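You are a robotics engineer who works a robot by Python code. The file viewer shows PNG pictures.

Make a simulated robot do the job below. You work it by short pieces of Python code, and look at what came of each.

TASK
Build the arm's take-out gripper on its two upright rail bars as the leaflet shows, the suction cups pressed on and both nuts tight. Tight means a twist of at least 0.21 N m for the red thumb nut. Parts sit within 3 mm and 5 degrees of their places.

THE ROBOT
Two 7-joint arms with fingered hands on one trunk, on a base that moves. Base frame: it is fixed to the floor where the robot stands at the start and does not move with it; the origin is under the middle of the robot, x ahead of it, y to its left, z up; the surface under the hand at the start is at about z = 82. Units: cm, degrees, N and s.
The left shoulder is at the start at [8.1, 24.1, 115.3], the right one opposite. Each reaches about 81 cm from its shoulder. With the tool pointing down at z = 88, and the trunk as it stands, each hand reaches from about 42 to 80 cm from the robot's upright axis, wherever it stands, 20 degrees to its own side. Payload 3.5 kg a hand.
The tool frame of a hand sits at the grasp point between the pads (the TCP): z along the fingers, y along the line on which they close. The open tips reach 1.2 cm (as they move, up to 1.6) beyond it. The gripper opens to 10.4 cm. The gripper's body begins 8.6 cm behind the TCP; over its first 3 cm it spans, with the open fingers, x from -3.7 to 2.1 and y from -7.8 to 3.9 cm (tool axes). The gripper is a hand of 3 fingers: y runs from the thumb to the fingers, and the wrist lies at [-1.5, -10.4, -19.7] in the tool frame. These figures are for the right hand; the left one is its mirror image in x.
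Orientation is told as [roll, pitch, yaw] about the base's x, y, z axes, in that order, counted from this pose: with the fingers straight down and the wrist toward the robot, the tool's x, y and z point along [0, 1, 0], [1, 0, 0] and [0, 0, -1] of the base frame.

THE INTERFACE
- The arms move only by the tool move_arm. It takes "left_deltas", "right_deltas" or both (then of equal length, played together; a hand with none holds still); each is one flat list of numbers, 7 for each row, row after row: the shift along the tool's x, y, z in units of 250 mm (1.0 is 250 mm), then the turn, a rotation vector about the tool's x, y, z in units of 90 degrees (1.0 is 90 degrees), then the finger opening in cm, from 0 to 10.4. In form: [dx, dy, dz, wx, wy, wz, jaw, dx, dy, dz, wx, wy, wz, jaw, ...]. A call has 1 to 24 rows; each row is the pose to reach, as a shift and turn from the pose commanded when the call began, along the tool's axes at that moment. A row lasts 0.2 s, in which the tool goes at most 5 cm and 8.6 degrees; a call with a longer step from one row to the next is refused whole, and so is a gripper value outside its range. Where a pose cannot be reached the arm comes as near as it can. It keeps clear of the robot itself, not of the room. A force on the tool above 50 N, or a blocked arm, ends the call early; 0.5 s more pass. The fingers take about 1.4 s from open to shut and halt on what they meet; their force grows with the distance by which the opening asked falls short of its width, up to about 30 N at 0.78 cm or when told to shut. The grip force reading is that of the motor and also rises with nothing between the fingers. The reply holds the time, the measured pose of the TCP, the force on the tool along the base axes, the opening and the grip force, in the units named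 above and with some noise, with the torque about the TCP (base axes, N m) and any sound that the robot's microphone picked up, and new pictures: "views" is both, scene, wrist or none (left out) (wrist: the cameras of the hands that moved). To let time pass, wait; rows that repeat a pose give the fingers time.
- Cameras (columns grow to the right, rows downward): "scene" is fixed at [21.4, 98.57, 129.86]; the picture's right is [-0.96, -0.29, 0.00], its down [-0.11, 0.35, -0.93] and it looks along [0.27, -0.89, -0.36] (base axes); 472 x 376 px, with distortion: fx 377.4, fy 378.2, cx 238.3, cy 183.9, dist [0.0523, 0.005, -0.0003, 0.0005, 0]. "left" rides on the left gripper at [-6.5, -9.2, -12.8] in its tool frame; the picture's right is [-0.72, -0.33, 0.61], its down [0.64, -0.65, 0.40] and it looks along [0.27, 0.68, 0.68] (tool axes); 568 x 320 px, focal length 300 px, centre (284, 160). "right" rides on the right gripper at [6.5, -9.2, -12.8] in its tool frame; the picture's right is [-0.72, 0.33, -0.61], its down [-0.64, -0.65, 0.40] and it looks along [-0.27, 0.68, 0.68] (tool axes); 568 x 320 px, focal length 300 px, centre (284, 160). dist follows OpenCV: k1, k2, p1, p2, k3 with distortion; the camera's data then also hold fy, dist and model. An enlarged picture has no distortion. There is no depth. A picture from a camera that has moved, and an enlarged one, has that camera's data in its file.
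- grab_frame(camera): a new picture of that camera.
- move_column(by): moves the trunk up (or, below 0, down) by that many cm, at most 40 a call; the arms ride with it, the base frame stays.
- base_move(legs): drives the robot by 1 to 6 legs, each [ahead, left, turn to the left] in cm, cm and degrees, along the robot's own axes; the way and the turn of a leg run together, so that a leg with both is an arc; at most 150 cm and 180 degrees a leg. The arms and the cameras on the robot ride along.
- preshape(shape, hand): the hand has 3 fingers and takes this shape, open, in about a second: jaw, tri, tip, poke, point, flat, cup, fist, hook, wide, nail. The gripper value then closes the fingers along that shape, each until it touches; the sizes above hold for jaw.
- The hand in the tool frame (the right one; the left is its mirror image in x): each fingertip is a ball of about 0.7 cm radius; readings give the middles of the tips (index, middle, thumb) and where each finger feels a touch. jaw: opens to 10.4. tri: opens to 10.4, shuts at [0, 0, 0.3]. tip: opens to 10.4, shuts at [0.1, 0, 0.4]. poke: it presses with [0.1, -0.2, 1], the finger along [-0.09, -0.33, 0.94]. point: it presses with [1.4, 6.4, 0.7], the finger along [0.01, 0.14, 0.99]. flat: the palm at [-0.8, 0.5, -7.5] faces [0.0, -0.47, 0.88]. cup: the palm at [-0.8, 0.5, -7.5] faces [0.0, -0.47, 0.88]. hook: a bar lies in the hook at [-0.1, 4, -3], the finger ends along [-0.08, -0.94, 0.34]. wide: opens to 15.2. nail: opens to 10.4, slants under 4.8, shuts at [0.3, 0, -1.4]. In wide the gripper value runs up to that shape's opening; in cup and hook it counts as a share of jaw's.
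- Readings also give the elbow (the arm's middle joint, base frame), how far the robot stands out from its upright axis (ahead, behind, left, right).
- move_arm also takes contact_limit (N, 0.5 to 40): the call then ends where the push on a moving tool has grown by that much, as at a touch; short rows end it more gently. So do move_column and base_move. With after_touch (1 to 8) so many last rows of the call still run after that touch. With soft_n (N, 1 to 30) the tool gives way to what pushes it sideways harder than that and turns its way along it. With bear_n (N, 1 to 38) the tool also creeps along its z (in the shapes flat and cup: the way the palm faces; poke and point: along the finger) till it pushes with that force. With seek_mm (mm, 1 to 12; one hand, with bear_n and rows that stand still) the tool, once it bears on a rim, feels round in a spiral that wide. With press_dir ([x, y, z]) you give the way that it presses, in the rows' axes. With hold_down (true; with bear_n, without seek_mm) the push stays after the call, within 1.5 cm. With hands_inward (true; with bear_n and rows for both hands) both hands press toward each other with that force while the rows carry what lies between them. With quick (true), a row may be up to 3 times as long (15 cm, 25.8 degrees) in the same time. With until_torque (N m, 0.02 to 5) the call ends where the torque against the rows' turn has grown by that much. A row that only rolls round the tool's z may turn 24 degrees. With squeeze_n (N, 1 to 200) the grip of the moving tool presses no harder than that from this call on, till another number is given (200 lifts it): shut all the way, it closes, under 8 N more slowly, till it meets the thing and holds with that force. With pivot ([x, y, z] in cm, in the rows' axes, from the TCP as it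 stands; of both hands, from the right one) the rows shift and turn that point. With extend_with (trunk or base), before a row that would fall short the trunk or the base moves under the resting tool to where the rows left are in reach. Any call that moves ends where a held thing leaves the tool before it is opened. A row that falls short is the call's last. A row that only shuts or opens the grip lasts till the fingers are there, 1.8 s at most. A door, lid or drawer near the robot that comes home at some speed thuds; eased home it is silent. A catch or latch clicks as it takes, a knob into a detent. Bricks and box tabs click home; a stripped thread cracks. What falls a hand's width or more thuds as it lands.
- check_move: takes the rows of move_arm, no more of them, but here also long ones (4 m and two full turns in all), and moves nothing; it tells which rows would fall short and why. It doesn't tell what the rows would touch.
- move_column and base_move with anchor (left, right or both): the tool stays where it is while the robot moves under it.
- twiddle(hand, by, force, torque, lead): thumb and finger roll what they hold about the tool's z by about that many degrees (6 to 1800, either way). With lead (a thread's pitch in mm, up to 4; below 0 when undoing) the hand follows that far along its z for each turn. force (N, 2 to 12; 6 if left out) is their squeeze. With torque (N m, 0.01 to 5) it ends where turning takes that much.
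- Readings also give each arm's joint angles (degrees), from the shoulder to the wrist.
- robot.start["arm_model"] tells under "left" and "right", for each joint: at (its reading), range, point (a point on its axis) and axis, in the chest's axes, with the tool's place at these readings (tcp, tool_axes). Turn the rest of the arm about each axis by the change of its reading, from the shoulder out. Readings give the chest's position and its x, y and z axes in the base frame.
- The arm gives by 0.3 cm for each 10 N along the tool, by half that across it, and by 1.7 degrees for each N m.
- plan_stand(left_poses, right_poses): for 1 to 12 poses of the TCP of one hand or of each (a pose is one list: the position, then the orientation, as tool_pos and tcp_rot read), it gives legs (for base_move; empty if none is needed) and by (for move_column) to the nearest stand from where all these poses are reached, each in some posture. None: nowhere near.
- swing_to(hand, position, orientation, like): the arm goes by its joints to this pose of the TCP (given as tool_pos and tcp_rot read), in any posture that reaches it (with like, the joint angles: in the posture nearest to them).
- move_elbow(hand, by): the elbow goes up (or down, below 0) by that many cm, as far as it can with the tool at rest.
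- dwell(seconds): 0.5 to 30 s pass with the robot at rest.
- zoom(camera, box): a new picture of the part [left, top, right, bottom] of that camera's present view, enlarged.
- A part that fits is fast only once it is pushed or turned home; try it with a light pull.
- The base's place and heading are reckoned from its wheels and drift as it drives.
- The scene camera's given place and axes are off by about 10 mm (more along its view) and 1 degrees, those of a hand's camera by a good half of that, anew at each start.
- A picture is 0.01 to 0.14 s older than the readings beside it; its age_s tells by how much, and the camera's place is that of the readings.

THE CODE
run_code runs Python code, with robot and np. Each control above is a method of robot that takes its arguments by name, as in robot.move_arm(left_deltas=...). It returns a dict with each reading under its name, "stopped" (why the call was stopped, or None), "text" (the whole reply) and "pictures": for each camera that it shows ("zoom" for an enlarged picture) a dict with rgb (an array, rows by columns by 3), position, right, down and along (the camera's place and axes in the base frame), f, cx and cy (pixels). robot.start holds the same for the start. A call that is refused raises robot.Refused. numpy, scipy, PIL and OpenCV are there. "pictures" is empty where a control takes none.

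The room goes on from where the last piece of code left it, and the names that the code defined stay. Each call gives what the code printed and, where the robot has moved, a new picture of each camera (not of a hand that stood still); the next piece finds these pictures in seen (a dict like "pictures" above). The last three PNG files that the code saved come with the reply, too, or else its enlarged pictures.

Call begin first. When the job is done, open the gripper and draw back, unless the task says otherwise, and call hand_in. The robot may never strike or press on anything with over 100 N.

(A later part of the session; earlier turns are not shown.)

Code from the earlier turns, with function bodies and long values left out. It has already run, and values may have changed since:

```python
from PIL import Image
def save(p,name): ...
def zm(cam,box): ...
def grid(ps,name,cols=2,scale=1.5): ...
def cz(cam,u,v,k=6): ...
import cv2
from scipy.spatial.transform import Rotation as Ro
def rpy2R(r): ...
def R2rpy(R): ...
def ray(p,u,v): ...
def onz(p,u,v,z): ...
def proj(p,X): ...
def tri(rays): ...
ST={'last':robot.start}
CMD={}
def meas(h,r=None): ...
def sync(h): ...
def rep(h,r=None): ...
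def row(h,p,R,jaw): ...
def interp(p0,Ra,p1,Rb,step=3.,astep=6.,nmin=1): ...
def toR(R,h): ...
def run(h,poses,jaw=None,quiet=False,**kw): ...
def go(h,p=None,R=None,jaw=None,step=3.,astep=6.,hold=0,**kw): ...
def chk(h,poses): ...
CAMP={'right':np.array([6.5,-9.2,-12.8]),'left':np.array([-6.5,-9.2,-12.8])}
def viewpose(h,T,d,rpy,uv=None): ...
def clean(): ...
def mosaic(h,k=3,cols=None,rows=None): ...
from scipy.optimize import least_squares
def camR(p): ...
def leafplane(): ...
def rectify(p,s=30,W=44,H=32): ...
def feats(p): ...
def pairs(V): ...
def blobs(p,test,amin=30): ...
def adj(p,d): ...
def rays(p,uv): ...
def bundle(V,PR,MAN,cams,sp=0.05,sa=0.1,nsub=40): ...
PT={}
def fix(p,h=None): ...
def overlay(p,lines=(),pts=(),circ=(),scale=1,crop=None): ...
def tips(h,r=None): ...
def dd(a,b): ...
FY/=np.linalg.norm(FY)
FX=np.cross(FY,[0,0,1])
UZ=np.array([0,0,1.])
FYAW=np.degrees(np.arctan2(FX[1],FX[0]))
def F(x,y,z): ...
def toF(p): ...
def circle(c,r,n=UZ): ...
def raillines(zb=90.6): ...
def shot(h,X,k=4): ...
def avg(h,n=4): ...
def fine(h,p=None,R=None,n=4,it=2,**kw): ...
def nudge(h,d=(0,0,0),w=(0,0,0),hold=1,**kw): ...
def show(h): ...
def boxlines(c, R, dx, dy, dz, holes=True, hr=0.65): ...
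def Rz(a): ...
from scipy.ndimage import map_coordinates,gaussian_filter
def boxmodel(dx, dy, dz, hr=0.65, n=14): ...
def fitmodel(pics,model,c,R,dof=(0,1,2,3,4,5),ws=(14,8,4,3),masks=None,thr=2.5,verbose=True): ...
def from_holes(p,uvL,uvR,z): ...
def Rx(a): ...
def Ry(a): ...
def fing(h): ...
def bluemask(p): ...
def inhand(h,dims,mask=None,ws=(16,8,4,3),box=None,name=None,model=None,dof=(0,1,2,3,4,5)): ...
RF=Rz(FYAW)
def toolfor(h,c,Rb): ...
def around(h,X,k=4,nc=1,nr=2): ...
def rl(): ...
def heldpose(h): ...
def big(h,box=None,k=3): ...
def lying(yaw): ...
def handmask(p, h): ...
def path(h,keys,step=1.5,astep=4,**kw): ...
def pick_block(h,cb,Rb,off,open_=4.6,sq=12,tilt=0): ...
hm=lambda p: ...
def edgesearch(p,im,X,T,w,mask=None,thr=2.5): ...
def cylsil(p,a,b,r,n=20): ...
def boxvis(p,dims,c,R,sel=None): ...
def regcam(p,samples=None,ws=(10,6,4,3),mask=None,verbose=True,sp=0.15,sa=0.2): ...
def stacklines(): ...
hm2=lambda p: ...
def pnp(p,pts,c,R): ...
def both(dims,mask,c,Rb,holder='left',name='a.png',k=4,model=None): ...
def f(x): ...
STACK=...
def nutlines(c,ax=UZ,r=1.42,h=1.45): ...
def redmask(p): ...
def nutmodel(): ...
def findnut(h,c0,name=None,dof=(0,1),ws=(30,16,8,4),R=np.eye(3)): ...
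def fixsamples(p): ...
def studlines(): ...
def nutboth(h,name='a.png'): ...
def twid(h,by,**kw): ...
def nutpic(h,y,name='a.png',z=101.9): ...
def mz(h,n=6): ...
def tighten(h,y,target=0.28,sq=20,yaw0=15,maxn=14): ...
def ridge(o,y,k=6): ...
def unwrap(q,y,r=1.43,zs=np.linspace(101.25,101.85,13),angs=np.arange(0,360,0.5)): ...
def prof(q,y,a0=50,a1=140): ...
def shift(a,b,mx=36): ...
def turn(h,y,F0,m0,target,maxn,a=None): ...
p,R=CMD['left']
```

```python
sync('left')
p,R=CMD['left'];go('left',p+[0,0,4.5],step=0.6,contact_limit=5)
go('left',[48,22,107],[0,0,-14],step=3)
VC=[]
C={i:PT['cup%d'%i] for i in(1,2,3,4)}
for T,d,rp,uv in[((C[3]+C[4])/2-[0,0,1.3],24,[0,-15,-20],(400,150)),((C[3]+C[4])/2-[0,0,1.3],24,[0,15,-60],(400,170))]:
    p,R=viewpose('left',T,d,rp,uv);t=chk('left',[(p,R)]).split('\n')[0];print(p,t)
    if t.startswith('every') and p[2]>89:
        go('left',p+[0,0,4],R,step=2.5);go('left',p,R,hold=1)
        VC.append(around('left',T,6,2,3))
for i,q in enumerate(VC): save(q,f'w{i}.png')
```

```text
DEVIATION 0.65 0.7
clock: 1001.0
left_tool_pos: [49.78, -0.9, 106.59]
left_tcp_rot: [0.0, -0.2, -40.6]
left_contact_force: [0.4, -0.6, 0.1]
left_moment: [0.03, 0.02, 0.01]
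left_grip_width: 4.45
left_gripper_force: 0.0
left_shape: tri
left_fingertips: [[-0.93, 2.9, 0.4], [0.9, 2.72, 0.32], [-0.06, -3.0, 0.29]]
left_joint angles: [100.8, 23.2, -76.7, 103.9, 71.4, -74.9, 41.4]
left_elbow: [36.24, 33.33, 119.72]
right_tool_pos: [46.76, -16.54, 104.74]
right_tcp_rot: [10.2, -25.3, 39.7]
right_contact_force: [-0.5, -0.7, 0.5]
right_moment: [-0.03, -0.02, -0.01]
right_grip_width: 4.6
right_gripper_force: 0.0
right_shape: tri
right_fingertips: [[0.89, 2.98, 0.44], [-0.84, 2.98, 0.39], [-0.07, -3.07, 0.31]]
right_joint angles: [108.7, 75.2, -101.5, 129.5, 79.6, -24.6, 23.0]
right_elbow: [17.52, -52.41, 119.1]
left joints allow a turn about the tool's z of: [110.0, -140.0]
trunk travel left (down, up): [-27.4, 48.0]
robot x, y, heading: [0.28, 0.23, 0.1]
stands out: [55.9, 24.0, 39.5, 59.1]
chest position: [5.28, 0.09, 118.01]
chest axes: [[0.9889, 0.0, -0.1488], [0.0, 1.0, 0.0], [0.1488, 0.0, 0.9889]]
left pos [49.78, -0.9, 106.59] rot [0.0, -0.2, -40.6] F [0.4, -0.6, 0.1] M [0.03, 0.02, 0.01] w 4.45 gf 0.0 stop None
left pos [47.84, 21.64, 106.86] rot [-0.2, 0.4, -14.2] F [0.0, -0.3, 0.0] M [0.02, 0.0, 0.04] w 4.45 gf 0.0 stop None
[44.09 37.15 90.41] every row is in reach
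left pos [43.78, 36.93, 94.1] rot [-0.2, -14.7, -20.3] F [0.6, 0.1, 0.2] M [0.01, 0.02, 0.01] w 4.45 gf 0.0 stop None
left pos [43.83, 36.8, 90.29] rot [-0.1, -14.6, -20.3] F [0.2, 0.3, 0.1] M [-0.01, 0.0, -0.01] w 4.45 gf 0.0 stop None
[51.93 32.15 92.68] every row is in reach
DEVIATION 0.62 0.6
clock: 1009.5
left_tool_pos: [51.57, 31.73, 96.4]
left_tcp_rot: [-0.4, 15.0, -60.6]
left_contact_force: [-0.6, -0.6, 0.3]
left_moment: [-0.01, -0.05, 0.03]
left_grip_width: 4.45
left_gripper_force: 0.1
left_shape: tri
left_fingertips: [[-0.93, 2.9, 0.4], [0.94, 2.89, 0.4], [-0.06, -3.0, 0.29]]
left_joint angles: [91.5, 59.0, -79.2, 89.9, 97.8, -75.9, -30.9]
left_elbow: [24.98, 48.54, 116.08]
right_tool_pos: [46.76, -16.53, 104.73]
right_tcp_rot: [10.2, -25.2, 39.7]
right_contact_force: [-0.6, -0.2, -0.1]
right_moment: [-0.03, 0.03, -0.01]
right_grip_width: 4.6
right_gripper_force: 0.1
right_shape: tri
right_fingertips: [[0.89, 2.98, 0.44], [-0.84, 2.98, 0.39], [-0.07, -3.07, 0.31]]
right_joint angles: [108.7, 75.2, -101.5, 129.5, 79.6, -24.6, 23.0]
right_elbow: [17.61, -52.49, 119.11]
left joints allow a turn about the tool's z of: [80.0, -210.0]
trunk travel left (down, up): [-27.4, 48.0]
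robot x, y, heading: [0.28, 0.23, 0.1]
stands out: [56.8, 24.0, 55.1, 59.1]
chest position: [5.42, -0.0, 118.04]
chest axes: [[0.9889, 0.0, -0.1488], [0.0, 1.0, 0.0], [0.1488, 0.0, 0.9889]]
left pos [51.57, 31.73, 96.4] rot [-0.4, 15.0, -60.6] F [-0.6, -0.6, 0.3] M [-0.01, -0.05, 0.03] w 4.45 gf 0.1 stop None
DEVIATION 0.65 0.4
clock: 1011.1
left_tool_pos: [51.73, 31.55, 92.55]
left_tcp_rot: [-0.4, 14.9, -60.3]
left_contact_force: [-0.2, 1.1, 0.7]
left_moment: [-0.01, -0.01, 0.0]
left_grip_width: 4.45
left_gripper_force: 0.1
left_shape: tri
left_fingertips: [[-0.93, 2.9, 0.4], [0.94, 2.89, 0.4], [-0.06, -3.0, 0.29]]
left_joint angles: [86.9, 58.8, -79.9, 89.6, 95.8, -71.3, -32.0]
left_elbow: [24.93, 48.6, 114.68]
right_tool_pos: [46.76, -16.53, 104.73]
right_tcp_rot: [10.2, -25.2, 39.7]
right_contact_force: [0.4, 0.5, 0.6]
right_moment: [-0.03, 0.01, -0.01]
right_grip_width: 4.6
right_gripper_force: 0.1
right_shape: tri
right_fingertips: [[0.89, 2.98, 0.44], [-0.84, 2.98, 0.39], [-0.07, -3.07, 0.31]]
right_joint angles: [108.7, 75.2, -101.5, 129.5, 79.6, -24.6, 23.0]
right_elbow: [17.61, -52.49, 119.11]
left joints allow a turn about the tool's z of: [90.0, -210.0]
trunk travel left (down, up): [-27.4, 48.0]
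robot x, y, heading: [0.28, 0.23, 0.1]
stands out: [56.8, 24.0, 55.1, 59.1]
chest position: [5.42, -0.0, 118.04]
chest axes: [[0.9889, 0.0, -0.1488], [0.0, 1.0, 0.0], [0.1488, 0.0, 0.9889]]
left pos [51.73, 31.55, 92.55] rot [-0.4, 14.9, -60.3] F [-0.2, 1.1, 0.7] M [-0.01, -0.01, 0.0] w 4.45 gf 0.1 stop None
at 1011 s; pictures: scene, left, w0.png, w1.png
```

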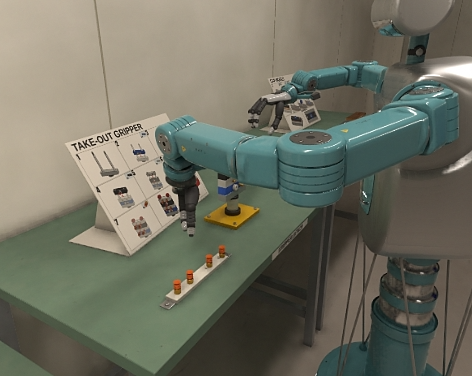

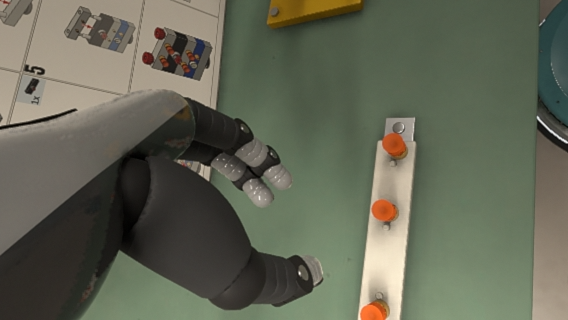

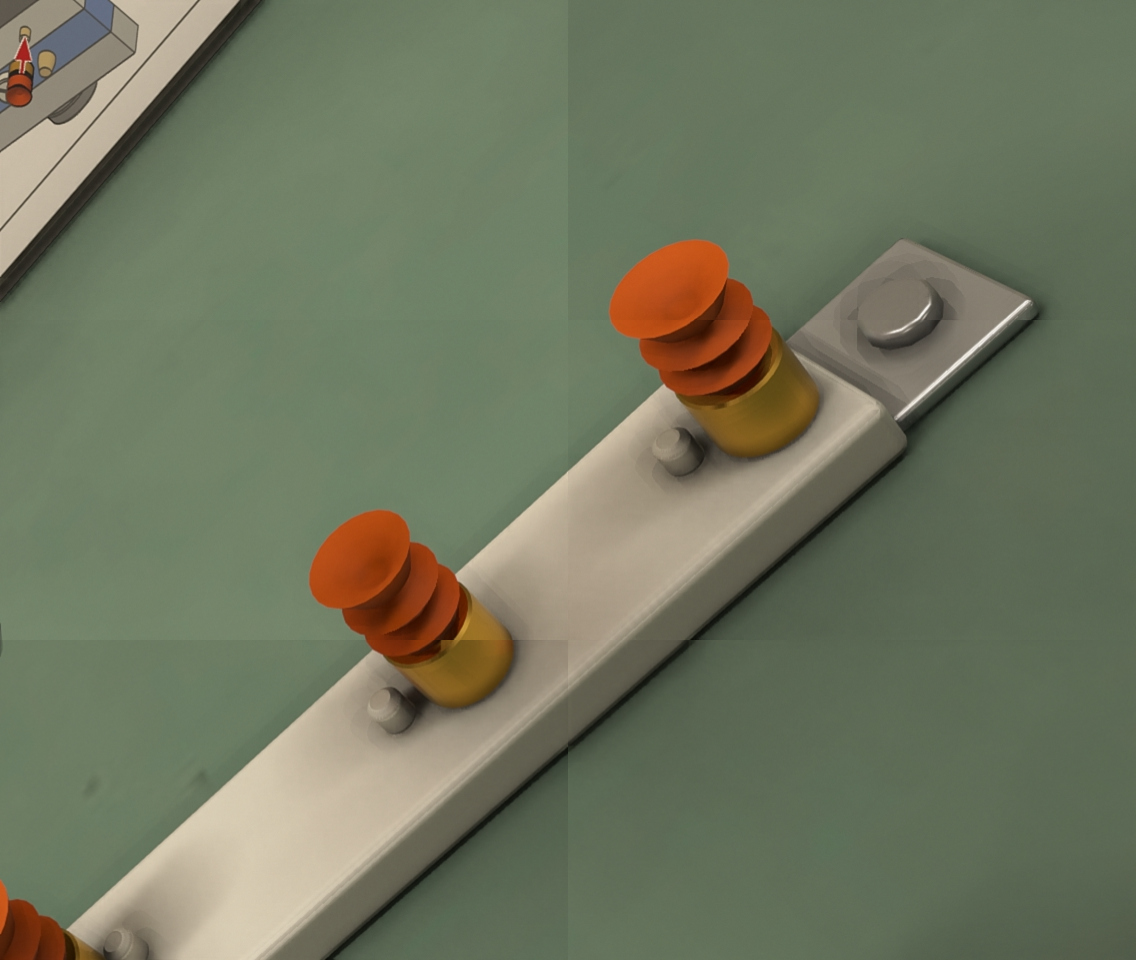

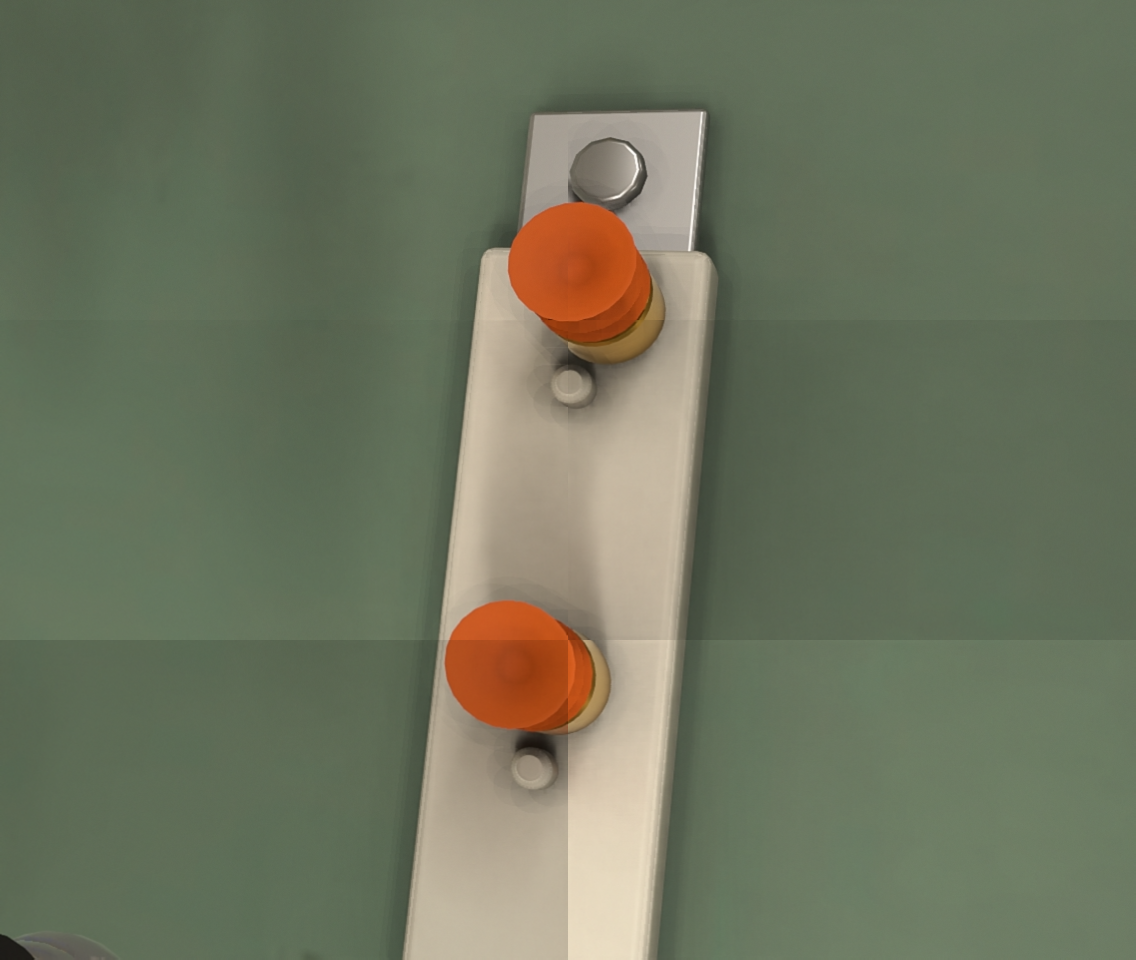

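```python
sync('left')
t4,e=tri([ray(VC[0],670,289),ray(VC[1],572,262)]);print(t4,e)
t3,e=tri([ray(VC[0],360,559),ray(VC[1],510,665)]);print(t3,e)
CUP=[(0.80,0),(0.76,-0.66),(0.74,-1.2),(0.73,-1.65),(0.73,-2.7)]
def cuplines(top,ax=UZ): return [circle(top+np.array(ax)*z,r,ax) for r,z in CUP]
grid([overlay(VC[0],cuplines(t4),crop=(580,210,860,490),scale=3),overlay(VC[0],cuplines(t3),crop=(280,470,560,750),scale=3)],'a.png',2,1)
NIP={k:F(-2.05,y,z) for k,(y,z) in dict(UL=(2,99.43),UR=(-2.02,99.43),LL=(2,94.23),LR=(-2.02,94.23)).items()}
def Rins(a,h='left'):
    # tool z along +FX; a = angle of the wrist side: 0 at the hand's own side, 90 above
    s=1 if h=='left' else -1
    y=-(np.cos(np.radians(a))*FY*s+np.sin(np.radians(a))*UZ);z=FX;return np.array([np.cross(y,z),y,z]).T
for k in('UL','LR'):
    for a in(-30,0,30,60,90):
        R=Rins(a);print(k,a,chk('left',[([42,20,100],[0,0,-80]),(NIP[k]-6*FX,R),(NIP[k]-1.2*FX,R)]).split('\n')[0][:330])
```

```text
[46.18 26.14 85.45] [0.05, 0.05]
[47.62 30.88 85.47] [0.06, 0.06]
UL -30 left hand would fall short: row 2 (row 2: joint 4 at its end (1 is at the shoulder); short by 7.1 cm and 48.0 degrees; another posture of the arm reaches the last pose; with extend_with the robot looks for a place from which the rows are in reach)
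UL 0 left hand would fall short: row 2 (row 2: joint 4 at its end (1 is at the shoulder); short by 7.1 cm and 49.0 degrees; another posture of the arm reaches the last pose; with extend_with the robot looks for a place from which the rows are in reach)
UL 30 left hand would fall short: row 2, 3 (row 2: joint 4 at its end (1 is at the shoulder); short by 6.7 cm and 52.0 degrees; another posture of the arm reaches the last pose; with extend_with the robot looks for a place from which the rows are in reach)
UL 60 left hand would fall short: row 2 (row 2: joint 4 at its end (1 is at the shoulder); short by 5.6 cm and 50.0 degrees; another posture of the arm reaches the last pose; with extend_with the robot looks for a place from which the rows are in reach)
UL 90 left hand would fall short: row 2 (row 2: joint 4 at its end (1 is at the shoulder); short by 1.8 cm and 20.0 degrees; another posture of the arm reaches the last pose; with extend_with the robot looks for a place from which the rows are in reach)
LR -30 left hand would fall short: row 2 (row 2: joint 4 at its end (1 is at the shoulder); short by 9.3 cm and 47.0 degrees; another posture of the arm reaches the last pose; with extend_with the robot looks for a place from which the rows are in reach)
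LR 0 left hand would fall short: row 2 (row 2: joint 4 at its end (1 is at the shoulder); short by 9.7 cm and 50.0 degrees; another posture of the arm reaches the last pose; with extend_with the robot looks for a place from which the rows are in reach)
LR 30 left hand would fall short: row 2 (row 2: joint 4 at its end (1 is at the shoulder); short by 9.0 cm and 52.0 degrees; another posture of the arm reaches the last pose; with extend_with the robot looks for a place from which the rows are in reach)
LR 60 left hand would fall short: row 2 (row 2: joint 4 at its end (1 is at the shoulder); short by 6.3 cm and 42.0 degrees; another posture of the arm reaches the last pose; with extend_with the robot looks for a place from which the rows are in reach)
LR 90 left hand would fall short: row 2 (row 2: the arm would meet the robot's body; short by 0.8 cm and 6.0 degrees; another posture of the arm reaches the last pose; with extend_with the robot looks for a place from which the rows are in reach)
at 1011 s; pictures: scene, a.png
```

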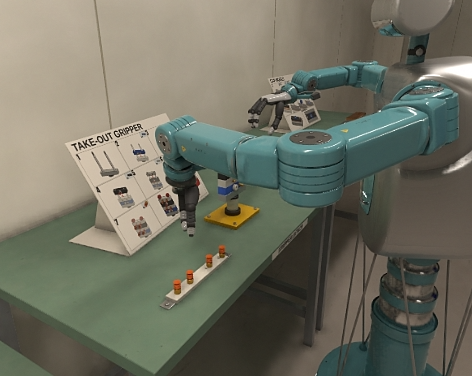

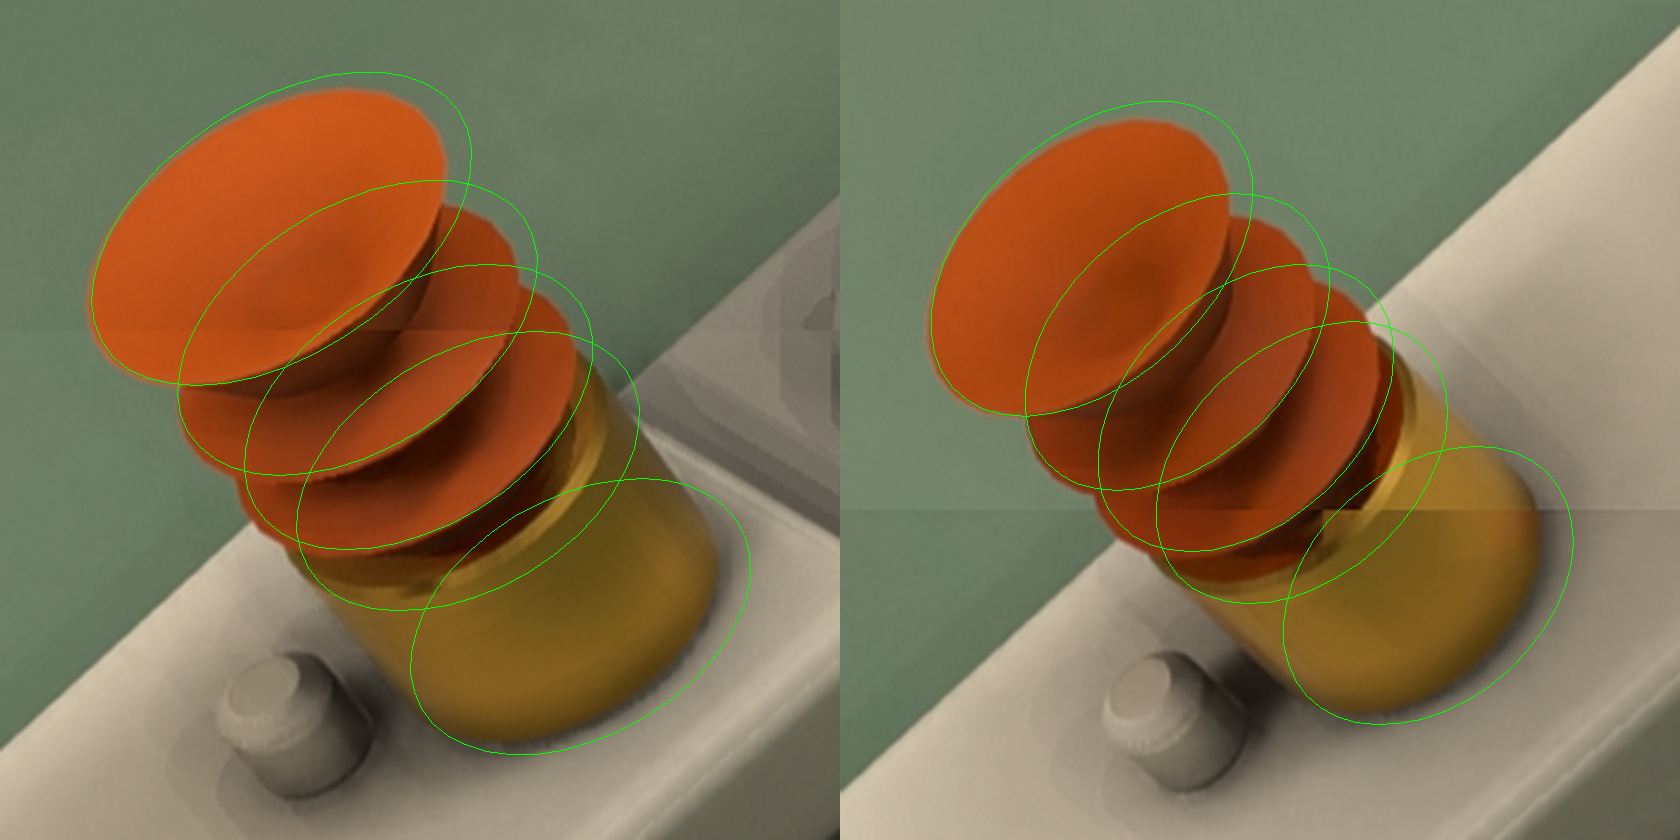

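```python
CUP=[(0.755,0),(0.73,-0.66),(0.72,-1.2),(0.69,-1.6),(0.69,-2.6)]
def pl(p,R): return [float(x) for x in np.r_[p,R2rpy(toR(R,'left'))]]
for a in(0,30,60):
    poses=[pl(NIP[k]-d*FX,Rins(a)) for k in('UL','LR') for d in(1.2,9)]+[pl([C[i][0],C[i][1],85],[0,0,-60]) for i in(1,4)]
    r=robot.plan_stand(left_poses=poses);print(a,r['text'])
AM=robot.start['arm_model']
def fk(h,q):
    m=AM[h];pts=[np.array(x,float) for x in m['point']];axs=[np.array(x,float) for x in m['axis']];t=np.array(m['tcp'],float);R=np.array(m['tool_axes'],float).T
    for i in range(7):
        Q=Ro.from_rotvec(axs[i]/np.linalg.norm(axs[i])*(q[i]-m['at'][i]),degrees=True).as_matrix();o=pts[i]
        for j in range(i+1,7): pts[j]=o+Q@(pts[j]-o);axs[j]=Q@axs[j]
        t=o+Q@(t-o);R=Q@R
    return t,R,pts
def chest(): r=ST['last'];return np.array(r['chest position']),np.array(r['chest axes']).T
cp,cR=chest();t,R,pts=fk('left',ST['last']['left_joint angles']);print(cp+cR@t,meas('left')[0],R2rpy(cR@R),[cp+cR@x for x in pts])
```

```text
0 legs: [[0.0, 7.5, 0.0]]
by: 0.0
30 legs: [[-7.5, 15.0, 0.0]]
by: -10.0
60 legs: [[-7.5, 7.5, 0.0]]
by: -10.0
[51.68 31.66 92.57] [51.73 31.55 92.55] [ -0.4   14.95 -60.5 ] [array([  7.4 ,  17.35, 117.74]), array([  7.4 ,  24.05, 117.74]), array([ 11.98,  31.79, 116.79]), array([ 25.17,  48.38, 114.59]), array([ 34.31,  46.36, 114.29]), array([ 50.66,  36.82, 114.31]), array([ 51.65,  35.01, 109.21])]
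at 1011 s; pictures: scene
```

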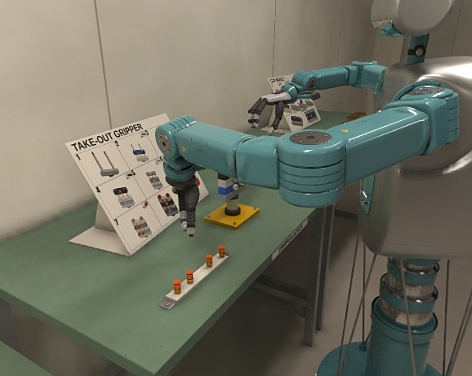

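```python
def ik(h,p,R,q0,cp,cR,w=0.02):
    rng=np.array(AM[h]['range']);lo,hi=rng[:,0]+1,rng[:,1]-1;mid=rng.mean(1);half=(hi-lo)/2
    def f(q):
        t,Rq,_=fk(h,q);return np.r_[cp+cR@t-p,Ro.from_matrix((cR@Rq)@R.T).as_rotvec(degrees=True)*0.3,0.3*((q-mid)/half)**3,w*0.1*(q-q0)]
    s=least_squares(f,np.clip(q0,lo+.1,hi-.1),bounds=(lo,hi),max_nfev=40);return s.x,np.linalg.norm(s.fun[:6])
def track(h,keys,q,cp,cR):
    out=[];p0,Ra=keys[0];q,e=ik(h,p0,Ra,np.array(q,float),cp,cR);mx=e
    for p1,Rb in keys[1:]:
        for p,R in interp(p0,Ra,p1,Rb,8,20):
            q,e=ik(h,p,R,q,cp,cR);mx=max(mx,e)
        p0,Ra=p1,Rb;out.append((q.copy(),e))
    return out,mx
q0=np.array(ST['last']['left_joint angles'])
for sh in[(-10,0,0),(-15,0,0),(-15,5,0),(-20,0,0)]:
    for a in(0,35):
        c_=cp+np.array(sh)
        o,mx=track('left',[(np.array([46,26,88.]),rpy2R([0,0,-80])),(np.array([44,20,98.]),rpy2R([0,0,-80])),(NIP['LL']-8*FX,Rins(a)),(NIP['LL']-1*FX,Rins(a)),(NIP['UR']-1*FX,Rins(a))],q0,c_,cR)
        print(sh,a,round(mx,2));
        for q,e in o[1:]: print('   ',q.round(0),round(e,2),'elbow',(c_+cR@fk('left',q)[2][3]).round(0),'wrist',(c_+cR@fk('left',q)[2][5]).round(0))
```

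```text
(-10, 0, 0) 0 0.0
    [ 27.  44. -49. 117.  15.  -4. -63.] 0.0 elbow [ 7. 43. 96.] wrist [25. 22. 96.]
    [ 42.  38. -58. 102.  17.  -0. -59.] 0.0 elbow [13. 41. 98.] wrist [32. 20. 96.]
    [ 45.  34. -56. 110.  16. -13. -57.] 0.0 elbow [14. 39. 98.] wrist [ 31.  17. 101.]
(-10, 0, 0) 35 0.0
    [ 48.  48. -68. 125.  11. -33. -72.] 0.0 elbow [ 12.  45. 102.] wrist [ 24.  20. 101.]
    [ 58.  41. -72. 110.  20. -28. -77.] 0.0 elbow [ 17.  42. 103.] wrist [ 31.  18. 101.]
    [ 63.  36. -70. 115.  22. -39. -76.] 0.0 elbow [ 19.  39. 103.] wrist [ 30.  14. 107.]
(-15, 0, 0) 0 0.01
    [ 39.  42. -56. 106.  30.   0. -72.] 0.0 elbow [ 6. 43. 98.] wrist [25. 22. 96.]
    [ 54.  36. -67.  90.  29.   6. -64.] 0.0 elbow [ 12.  39. 100.] wrist [32. 20. 96.]
    [ 54.  32. -61.  98.  26.  -6. -63.] 0.0 elbow [ 13.  38. 100.] wrist [ 31.  17. 101.]
(-15, 0, 0) 35 0.01
    [ 54.  45. -68. 115.  20. -28. -79.] 0.0 elbow [ 10.  43. 102.] wrist [ 24.  20. 101.]
    [ 65.  37. -75.  98.  30. -21. -83.] 0.0 elbow [ 14.  40. 104.] wrist [ 31.  18. 101.]
    [ 69.  33. -72. 103.  30. -32. -81.] 0.0 elbow [ 16.  38. 105.] wrist [ 30.  14. 107.]
(-15, 5, 0) 0 0.0
    [ 38.  33. -55. 105.  16.  -6. -64.] 0.0 elbow [ 7. 44. 95.] wrist [25. 22. 96.]
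    [ 51.  27. -63.  87.  18.   1. -59.] 0.0 elbow [12. 41. 98.] wrist [32. 20. 96.]
    [ 54.  23. -61.  94.  17. -10. -57.] 0.0 elbow [14. 39. 99.] wrist [ 31.  17. 101.]
(-15, 5, 0) 35 0.0
    [ 56.  36. -71. 112.  14. -34. -74.] 0.0 elbow [ 12.  45. 101.] wrist [ 24.  20. 101.]
    [ 65.  29. -75.  95.  23. -26. -79.] 0.0 elbow [ 16.  41. 103.] wrist [ 31.  18. 101.]
    [ 69.  24. -73.  99.  25. -36. -77.] 0.0 elbow [ 18.  39. 104.] wrist [ 30.  14. 107.]
(-20, 0, 0) 0 1.32
    [ 53.  40. -69.  95.  46.   8. -80.] 0.0 elbow [  5.  42. 101.] wrist [25. 22. 96.]
    [ 66.  31. -80.  75.  37.  15. -63.] 0.0 elbow [ 11.  37. 104.] wrist [32. 20. 96.]
    [ 65.  29. -71.  84.  34.   2. -63.] 0.0 elbow [ 11.  36. 103.] wrist [ 31.  17. 101.]
(-20, 0, 0) 35 1.32
    [ 60.  41. -70. 103.  31. -23. -88.] 0.0 elbow [  7.  42. 103.] wrist [ 24.  20. 101.]
    [ 74.  32. -84.  84.  43. -13. -91.] 0.0 elbow [ 12.  38. 107.] wrist [ 31.  18. 101.]
    [ 76.  29. -78.  89.  40. -24. -87.] 0.0 elbow [ 13.  36. 108.] wrist [ 30.  14. 107.]
at 1011 s; pictures: none, as the robot has not moved
```

```python
sync('left')
for p,rp in[([45,42,108],[0,0,-140]),([42,45,108],[20,-10,-140]),([42,45,108],[0,-25,-140]),([42,42,110],[0,45,0])]:
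    print(rp,chk('left',[([48,38,105],[0,0,-70]),(p,rp)]).split('\n')[0][:150])
```

```text
[0, 0, -140] every row is in reach
[20, -10, -140] left hand would fall short: row 2 (row 2: joint 3, 6 at its end (1 is at the shoulder); short by 0.4 cm and 3.0 degrees; another posture of the arm re
[0, -25, -140] left hand would fall short: row 2 (row 2: joint 5, 6 at its end (1 is at the shoulder); short by 3.6 cm and 28.0 degrees; no clear posture reaches the
[0, 45, 0] every row is in reach
at 1011 s; pictures: scene
```

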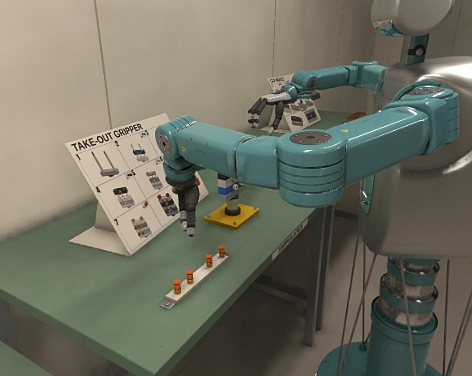

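```python
go('left',[48,38,105],[0,0,-70],step=3)
go('left',[43,44,108],[0,0,-140],step=3,hold=1)
q=big('left',(190,0,2,3));save(q,'a.png')
for X in[(-25,0,0),(-40,0,0),(-40,25,0),(-40,-25,0)]: print(X,proj(q,X))
```

```text
left pos [47.92, 38.27, 105.02] rot [-0.1, 0.1, -70.3] F [-0.2, -0.7, -0.7] M [-0.01, -0.06, 0.02] w 4.45 gf 0.0 stop None
left pos [42.88, 44.01, 108.14] rot [-0.2, -0.3, -139.8] F [-0.3, 0.2, 0.1] M [0.04, 0.0, -0.03] w 4.45 gf 0.1 stop None
(-25, 0, 0) [580.48 406.99]
(-40, 0, 0) [589.42 326.41]
(-40, 25, 0) [756.89 295.79]
(-40, -25, 0) [454.94 351.  ]
at 1016 s; pictures: scene, left, a.png
```

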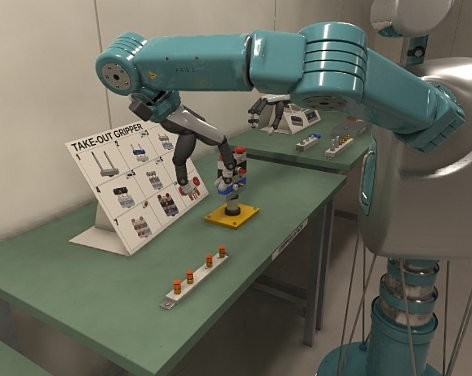

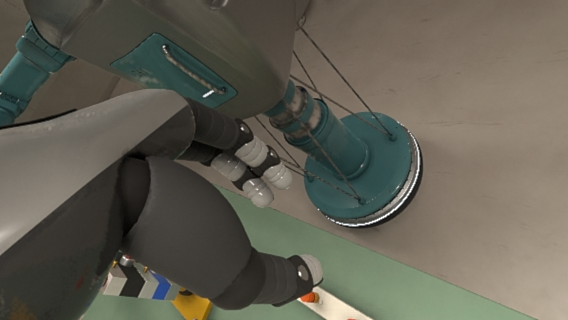

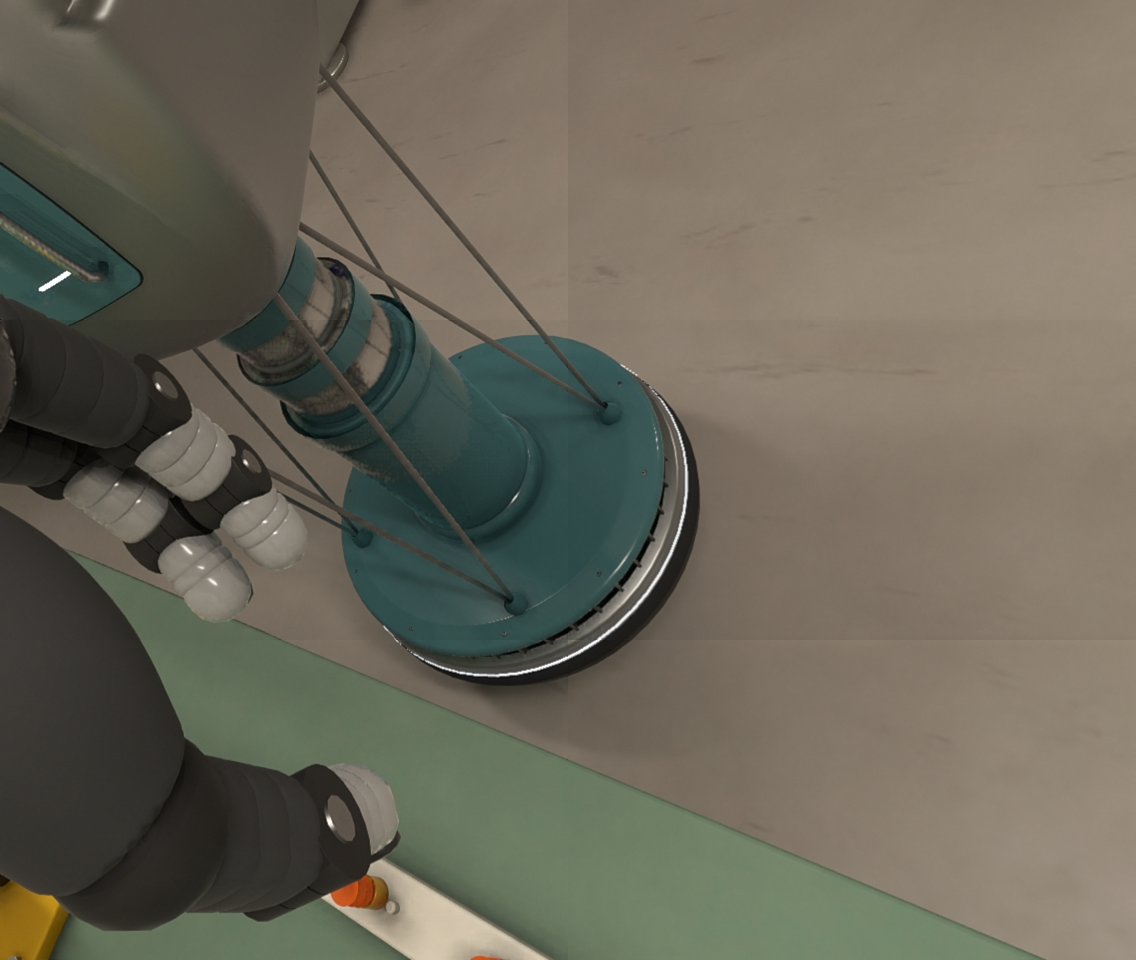

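```python
go('left',[50,32,108],[0,0,-60],step=3)
r=robot.base_move(legs=[[-13,0,0]]);ST['last']=r;sync('left');sync('right');print(r['robot x, y, heading'],r['stopped']);rep('left');rep('right')
pv=viewpose('left',F(-1,0,96),30,[0,-25,-45],(400,140));pr_=viewpose('right',F(-1,0,96),30,[15,-25,40],(170,130))
print(toF(pv[0]),chk('left',[pv]).split('\n')[0]);print(toF(pr_[0]),chk('right',[pr_]).split('\n')[0])
```

```text
left pos [49.9, 32.28, 107.96] rot [-0.1, 0.2, -60.1] F [-0.2, -0.1, 0.0] M [0.01, 0.02, -0.01] w 4.45 gf 0.1 stop None
[-13.02, 0.06, 0.1] None
left pos [36.71, 32.11, 108.13] rot [-0.1, 0.1, -60.1] F [-0.1, -0.1, 0.2] M [0.02, -0.01, 0.02] w 4.45 gf 0.0 stop None
right pos [33.81, -16.64, 104.77] rot [10.2, -25.3, 39.6] F [0.6, -1.0, -0.1] M [0.02, 0.0, 0.0] w 4.6 gf 0.1 stop None
[ -7.19  12.96 103.69] every row is in reach
[  1.44 -15.64 100.64] every row is in reach
at 1021 s; pictures: scene, right, left
```

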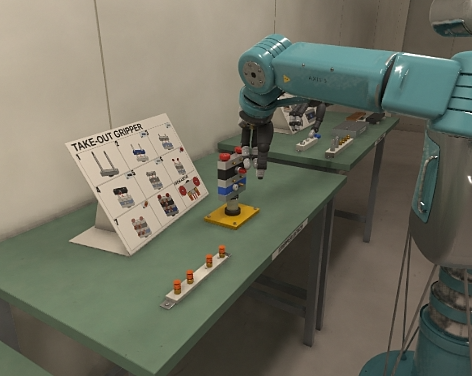

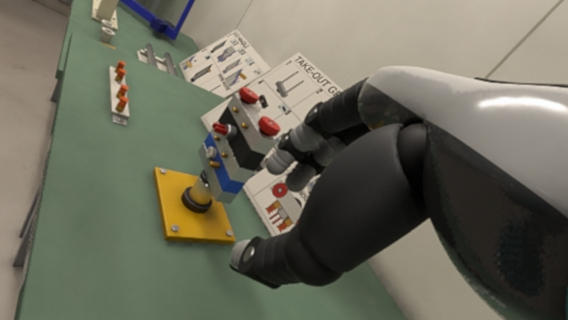

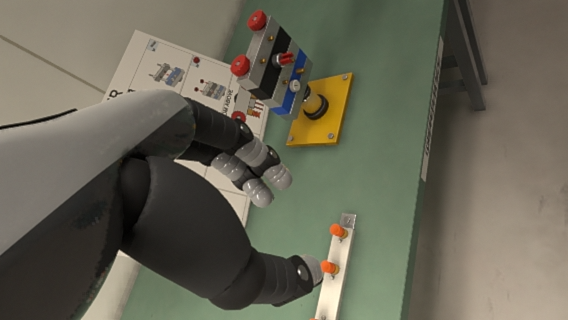

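```python
go('left',*pv,step=2.5,hold=1)
OBSR=viewpose('right',F(-3,0,96.8),30,[30,-30,35],(170,110));print(toF(OBSR[0]),toF(OBSR[0]+OBSR[1]@CAMP['right']),chk('right',[OBSR]).split('\n')[0])
go('right',*OBSR,step=2,hold=1)
VS2=[around('right',F(-1,0,97),5,2,3),around('left',F(-1,0,97),5,2,3)]
allbox=lambda:sum([boxlines(c,RF,*d,holes=False) for d,c in STACK['boxes']],[])
Image.fromarray(overlay(VS2[0],allbox(),pts=list(NIP.values()))).save('a.png');Image.fromarray(overlay(VS2[1],allbox(),pts=list(NIP.values()))).save('b.png')
```

```text
left pos [47.24, 17.17, 103.34] rot [-0.1, -25.0, -45.1] F [0.0, 0.8, 0.0] M [0.0, 0.01, 0.02] w 4.45 gf 0.2 stop None
[  0.61 -16.66  95.94] [ -8.7  -28.62 103.75] every row is in reach
right pos [47.36, -13.45, 95.92] rot [30.1, -30.0, 34.8] F [0.3, 0.3, 0.9] M [-0.01, -0.02, -0.02] w 4.6 gf 0.1 stop None
at 1026 s; pictures: scene, right, left, a.png, b.png
```

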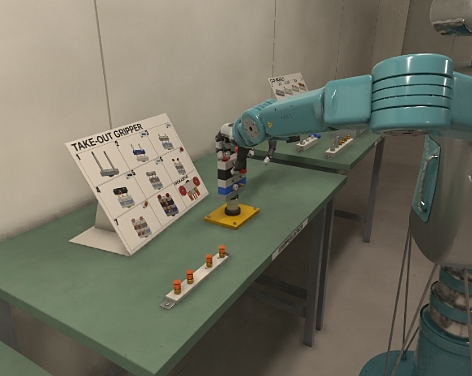

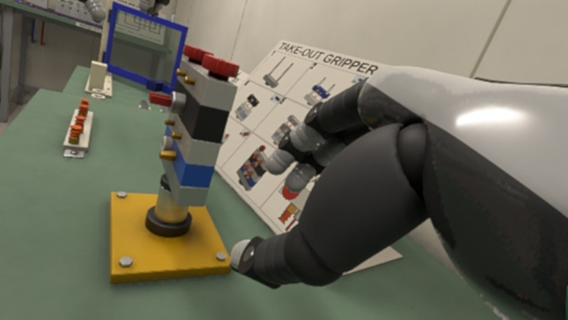

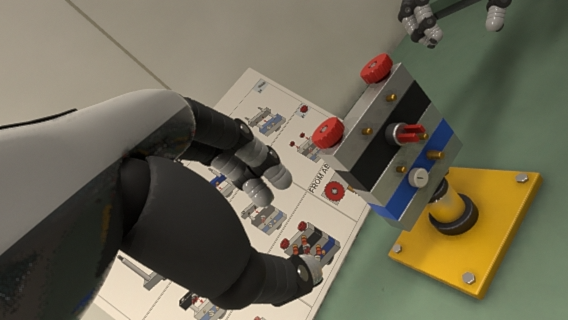

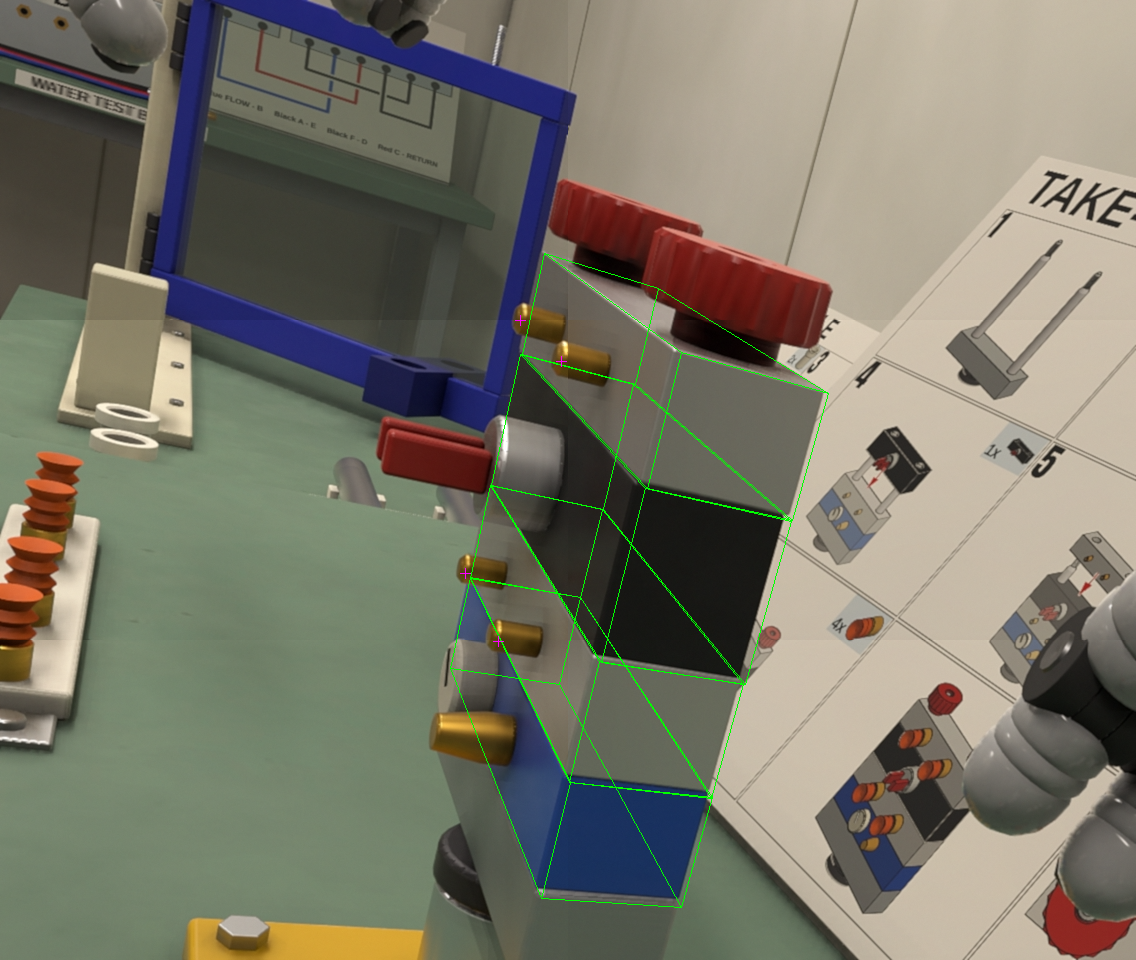

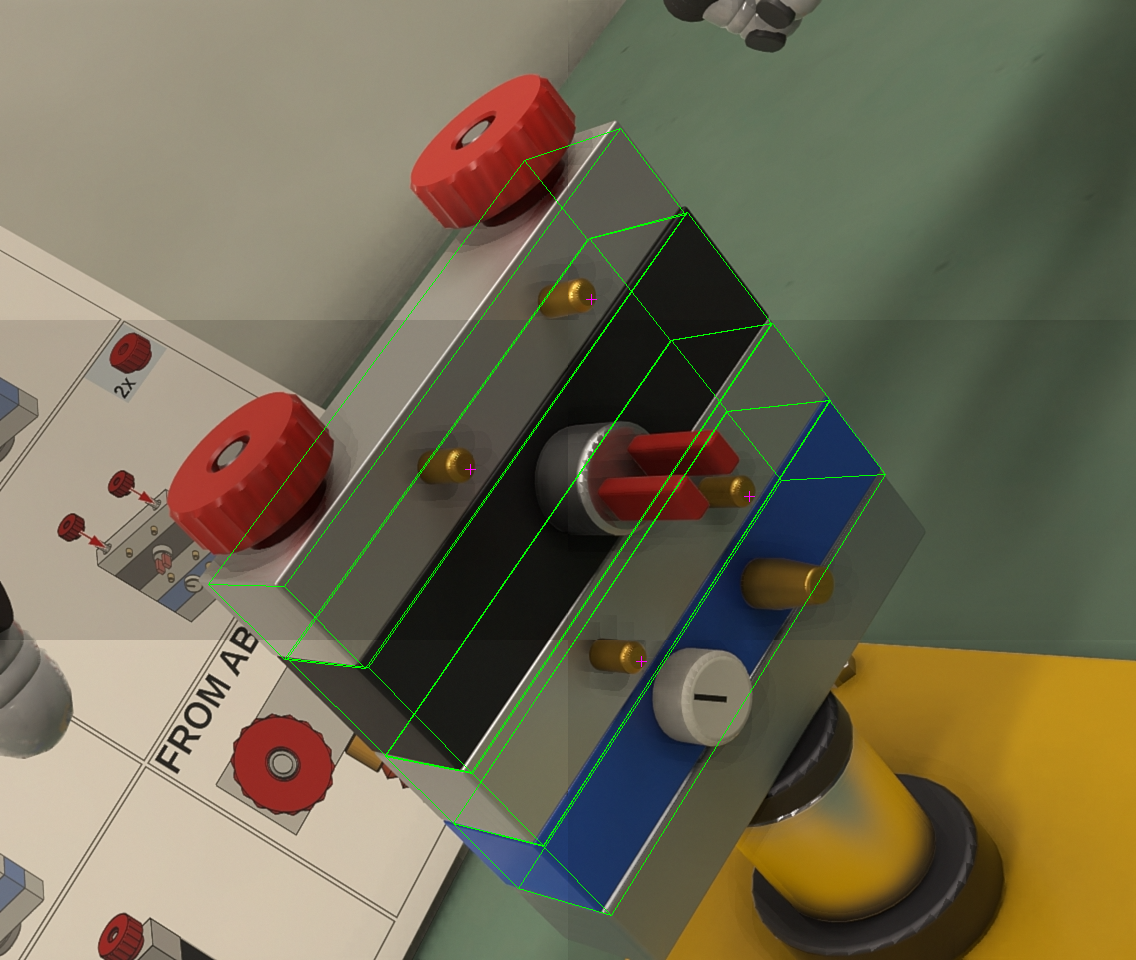

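```python
W2=[regcam(p) for p in VS2]
for k,o in dict(UL=((517,319),(461,465)),UR=((558,357),(584,294)),LL=((462,569),(635,657)),LR=((491,636),(744,492))).items():
    X,e=tri([ray(W2[i],*o[i]) for i in(0,1)]);print(k,toF(X),e)
for i,(d,c) in enumerate(STACK['boxes']):
    c1,R1=fitmodel(W2,boxmodel(*d,hr=0),c,RF,dof=(0,1,5),ws=(5,3),verbose=False);print(i,toF(c1),Ro.from_matrix(RF.T@R1).as_rotvec(degrees=True))
for k,a in(('LR',0),('LL',30),('UL',0),('UR',30)):
    R=Rins(a);print(k,chk('left',[([46,26,92],[0,0,-90]),([46,26,85],[0,0,-90]),([44,22,97],[0,0,-95]),(NIP[k]-8*FX+2*FY,R),(NIP[k]-1.0*FX,R)]).split('\n')[0][:300])
```

```text
reg [ 0.21  0.14 -0.2   0.06 -0.12 -0.17] n 361 med 0.51
reg [ 0.28 -0.14  0.21 -0.52 -0.07 -0.27] n 380 med 0.54
UL [-2.06  2.   99.41] [0.02, 0.02]
UR [-2.05 -2.01 99.43] [0.01, 0.01]
LL [-2.08  1.95 94.23] [0.01, 0.01]
LR [-2.09 -2.02 94.22] [0.03, 0.03]
0 [ 0.03 -0.03 92.03] [ 0.    0.   -0.17]
1 [ 0.02 -0.03 94.23] [ 0.    0.   -0.21]
2 [ 0.06 -0.03 96.82] [ 0.    0.   -0.13]
3 [ 0.07 -0.   99.41] [0.  0.  0.3]
LR every row is in reach
LL every row is in reach
UL every row is in reach
UR every row is in reach
at 1026 s; pictures: scene
```

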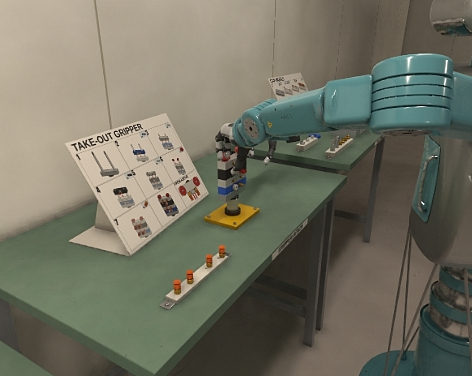

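```python
NIP={'UL':F(-2.06,2.0,99.42),'UR':F(-2.05,-2.01,99.43),'LL':F(-2.08,1.96,94.23),'LR':F(-2.09,-2.03,94.22)}
def frame(ax):
    ax=ax/np.linalg.norm(ax);a=np.cross(ax,[0.3,0.5,0.8]);a/=np.linalg.norm(a);return np.array([a,np.cross(ax,a),ax]).T
def cupsamples(p,top,ax):
    # returns points in the cup's frame (z along ax, origin at the top) and tangents
    Rf=frame(ax);v=Rf.T@(p['position']-(top-1.3*ax));az=np.arctan2(v[1],v[0]);el=v[2]/np.linalg.norm(v)
    X=[];T=[]
    def arc(r,z,a0,a1,n):
        for a in np.linspace(a0,a1,n): X.append([r*np.cos(az+a),r*np.sin(az+a),z]);T.append([-np.sin(az+a),np.cos(az+a),0])
    arc(0.755,0,-np.pi,np.pi,36) if el>0.15 else arc(0.755,0,-1.5,1.5,18)
    arc(0.73,-0.66,-1.6,1.6,16);arc(0.72,-1.2,-1.6,1.6,16)
    arc(0.67,-2.58,-1.3,1.3,18)
    d=np.hypot(v[0],v[1]);b=np.arccos(0.69/d)
    for sg in(1,-1):
        for z in np.linspace(-2.45,-1.75,9): X.append([0.69*np.cos(az+sg*b),0.69*np.sin(az+sg*b),z]);T.append([0,0,1])
    return np.array(X)@Rf.T,np.array(T,float)@Rf.T
def cupmask(p):
    a=np.asarray(p['rgb']).astype(float)+3;m=((a[...,0]>1.9*a[...,2])&(a[...,0]>1.1*a[...,1])&(a[...,0]>30)).astype(np.uint8)
    return cv2.dilate(cv2.morphologyEx(m,cv2.MORPH_OPEN,np.ones((3,3),np.uint8)),np.ones((9,9),np.uint8))>0
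def fitcup(pics,top,ax,dof=(0,1,2,3,4,5),ws=(20,12,8,5,3),verbose=True):
    ims=[gaussian_filter(np.asarray(p['rgb']).astype(float),(1,1,0)) for p in pics];mk=[cupmask(p) for p in pics];dof=list(dof)
    top=np.array(top,float);ax=np.array(ax,float)
    for w in ws:
        obs=[];c=top-1.3*ax
        for p,im,m in zip(pics,ims,mk):
            X,T=cupsamples(p,top,ax);mm=cv2.dilate(m.astype(np.uint8),np.ones((w,w),np.uint8))>0
            i,u,nn=edgesearch(p,im,top+X,T,w,mm)
            ok=m[np.clip(u[:,1].astype(int),0,m.shape[0]-1),np.clip(u[:,0].astype(int),0,m.shape[1]-1)]
            obs.append((p,(top+X-c)[i][ok],u[ok],nn[ok]))
        def un(x):
            d=np.zeros(6);d[dof]=x;return c+d[:3],Ro.from_rotvec(d[3:],degrees=True).as_matrix()
        def f(x):
            c2,R2=un(x);return np.concatenate([np.sum((proj(p,c2+X@R2.T)-u)*nn,1) for p,X,u,nn in obs]+[x*np.array([1,1,1,.1,.1,.1])[dof]])
        s=least_squares(f,np.zeros(len(dof)),loss='cauchy',f_scale=max(1,w/4));c2,R2=un(s.x);ax=R2@ax;top=c2+1.3*ax
    if verbose: print('cup n',len(s.fun),'med',np.median(np.abs(s.fun)).round(2),'top',top,'ax',ax)
    return top,ax
def cropat(q,X,lines=(),w=200,scale=1.8,**k):
    u,v=proj(q,X).astype(int);return overlay(q,lines,crop=(u-w,v-w,u+w,v+w),scale=scale,**k)
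CZ=85.46
def orange_top(q,guess):
    # initial guess from the colour blob nearest to the guess
    return guess
def overcup(i,yaw=-60):
    top=np.r_[C[i][:2],CZ];Rg=rpy2R([0,0,yaw])
    go('left',top+[0,0,7],Rg,jaw=3.4,step=2.5,quiet=True)
    fine('left',top+[0,0,2.2]-Rg@[0,0.14,0],n=1,it=1,step=1)
    q=around('left',top-[0,0,1.3],6,1,2)
    t1,_=fitcup([q],top,UZ,dof=(0,1),ws=(30,20,12,8,5,3));t,R=q['tool'];print('rel',R.T@(t1-t),'cam tool',t,'meas',meas('left')[0])
    t2,_=fitcup([q],t1,UZ,dof=(0,1,2),ws=(5,3));print('rel free z',R.T@(t2-t))
    return t1,q
p,R=CMD['left'];go('left',[46,25,101],[0,0,-60])
t1,q=overcup(4)
grid([cropat(q,t1-[0,0,1.3],cuplines(t1),w=250)],'a.png',1,1)
```

```text
left pos [46.2, 25.12, 100.89] rot [-0.2, -0.1, -60.1] F [-0.2, 0.5, -1.3] M [0.0, 0.01, 0.02] w 4.45 gf 0.1 stop None
fine err [-0.01  0.05  0.04] [-0.1   0.17 -0.  ] sd [0. 0. 0.] F [ 0.3  0.  -0.1]
cup n 106 med 0.95 top [46.15 26.11 85.46] ax [0. 0. 1.]
rel [-0.    0.18  2.4 ] cam tool [46.07 26.27 87.86] meas [46.04 26.32 87.7 ]
cup n 107 med 0.66 top [45.99 26.18 85.69] ax [0. 0. 1.]
rel free z [-0.1   0.04  2.16]
at 1032 s; pictures: scene, left, a.png
```

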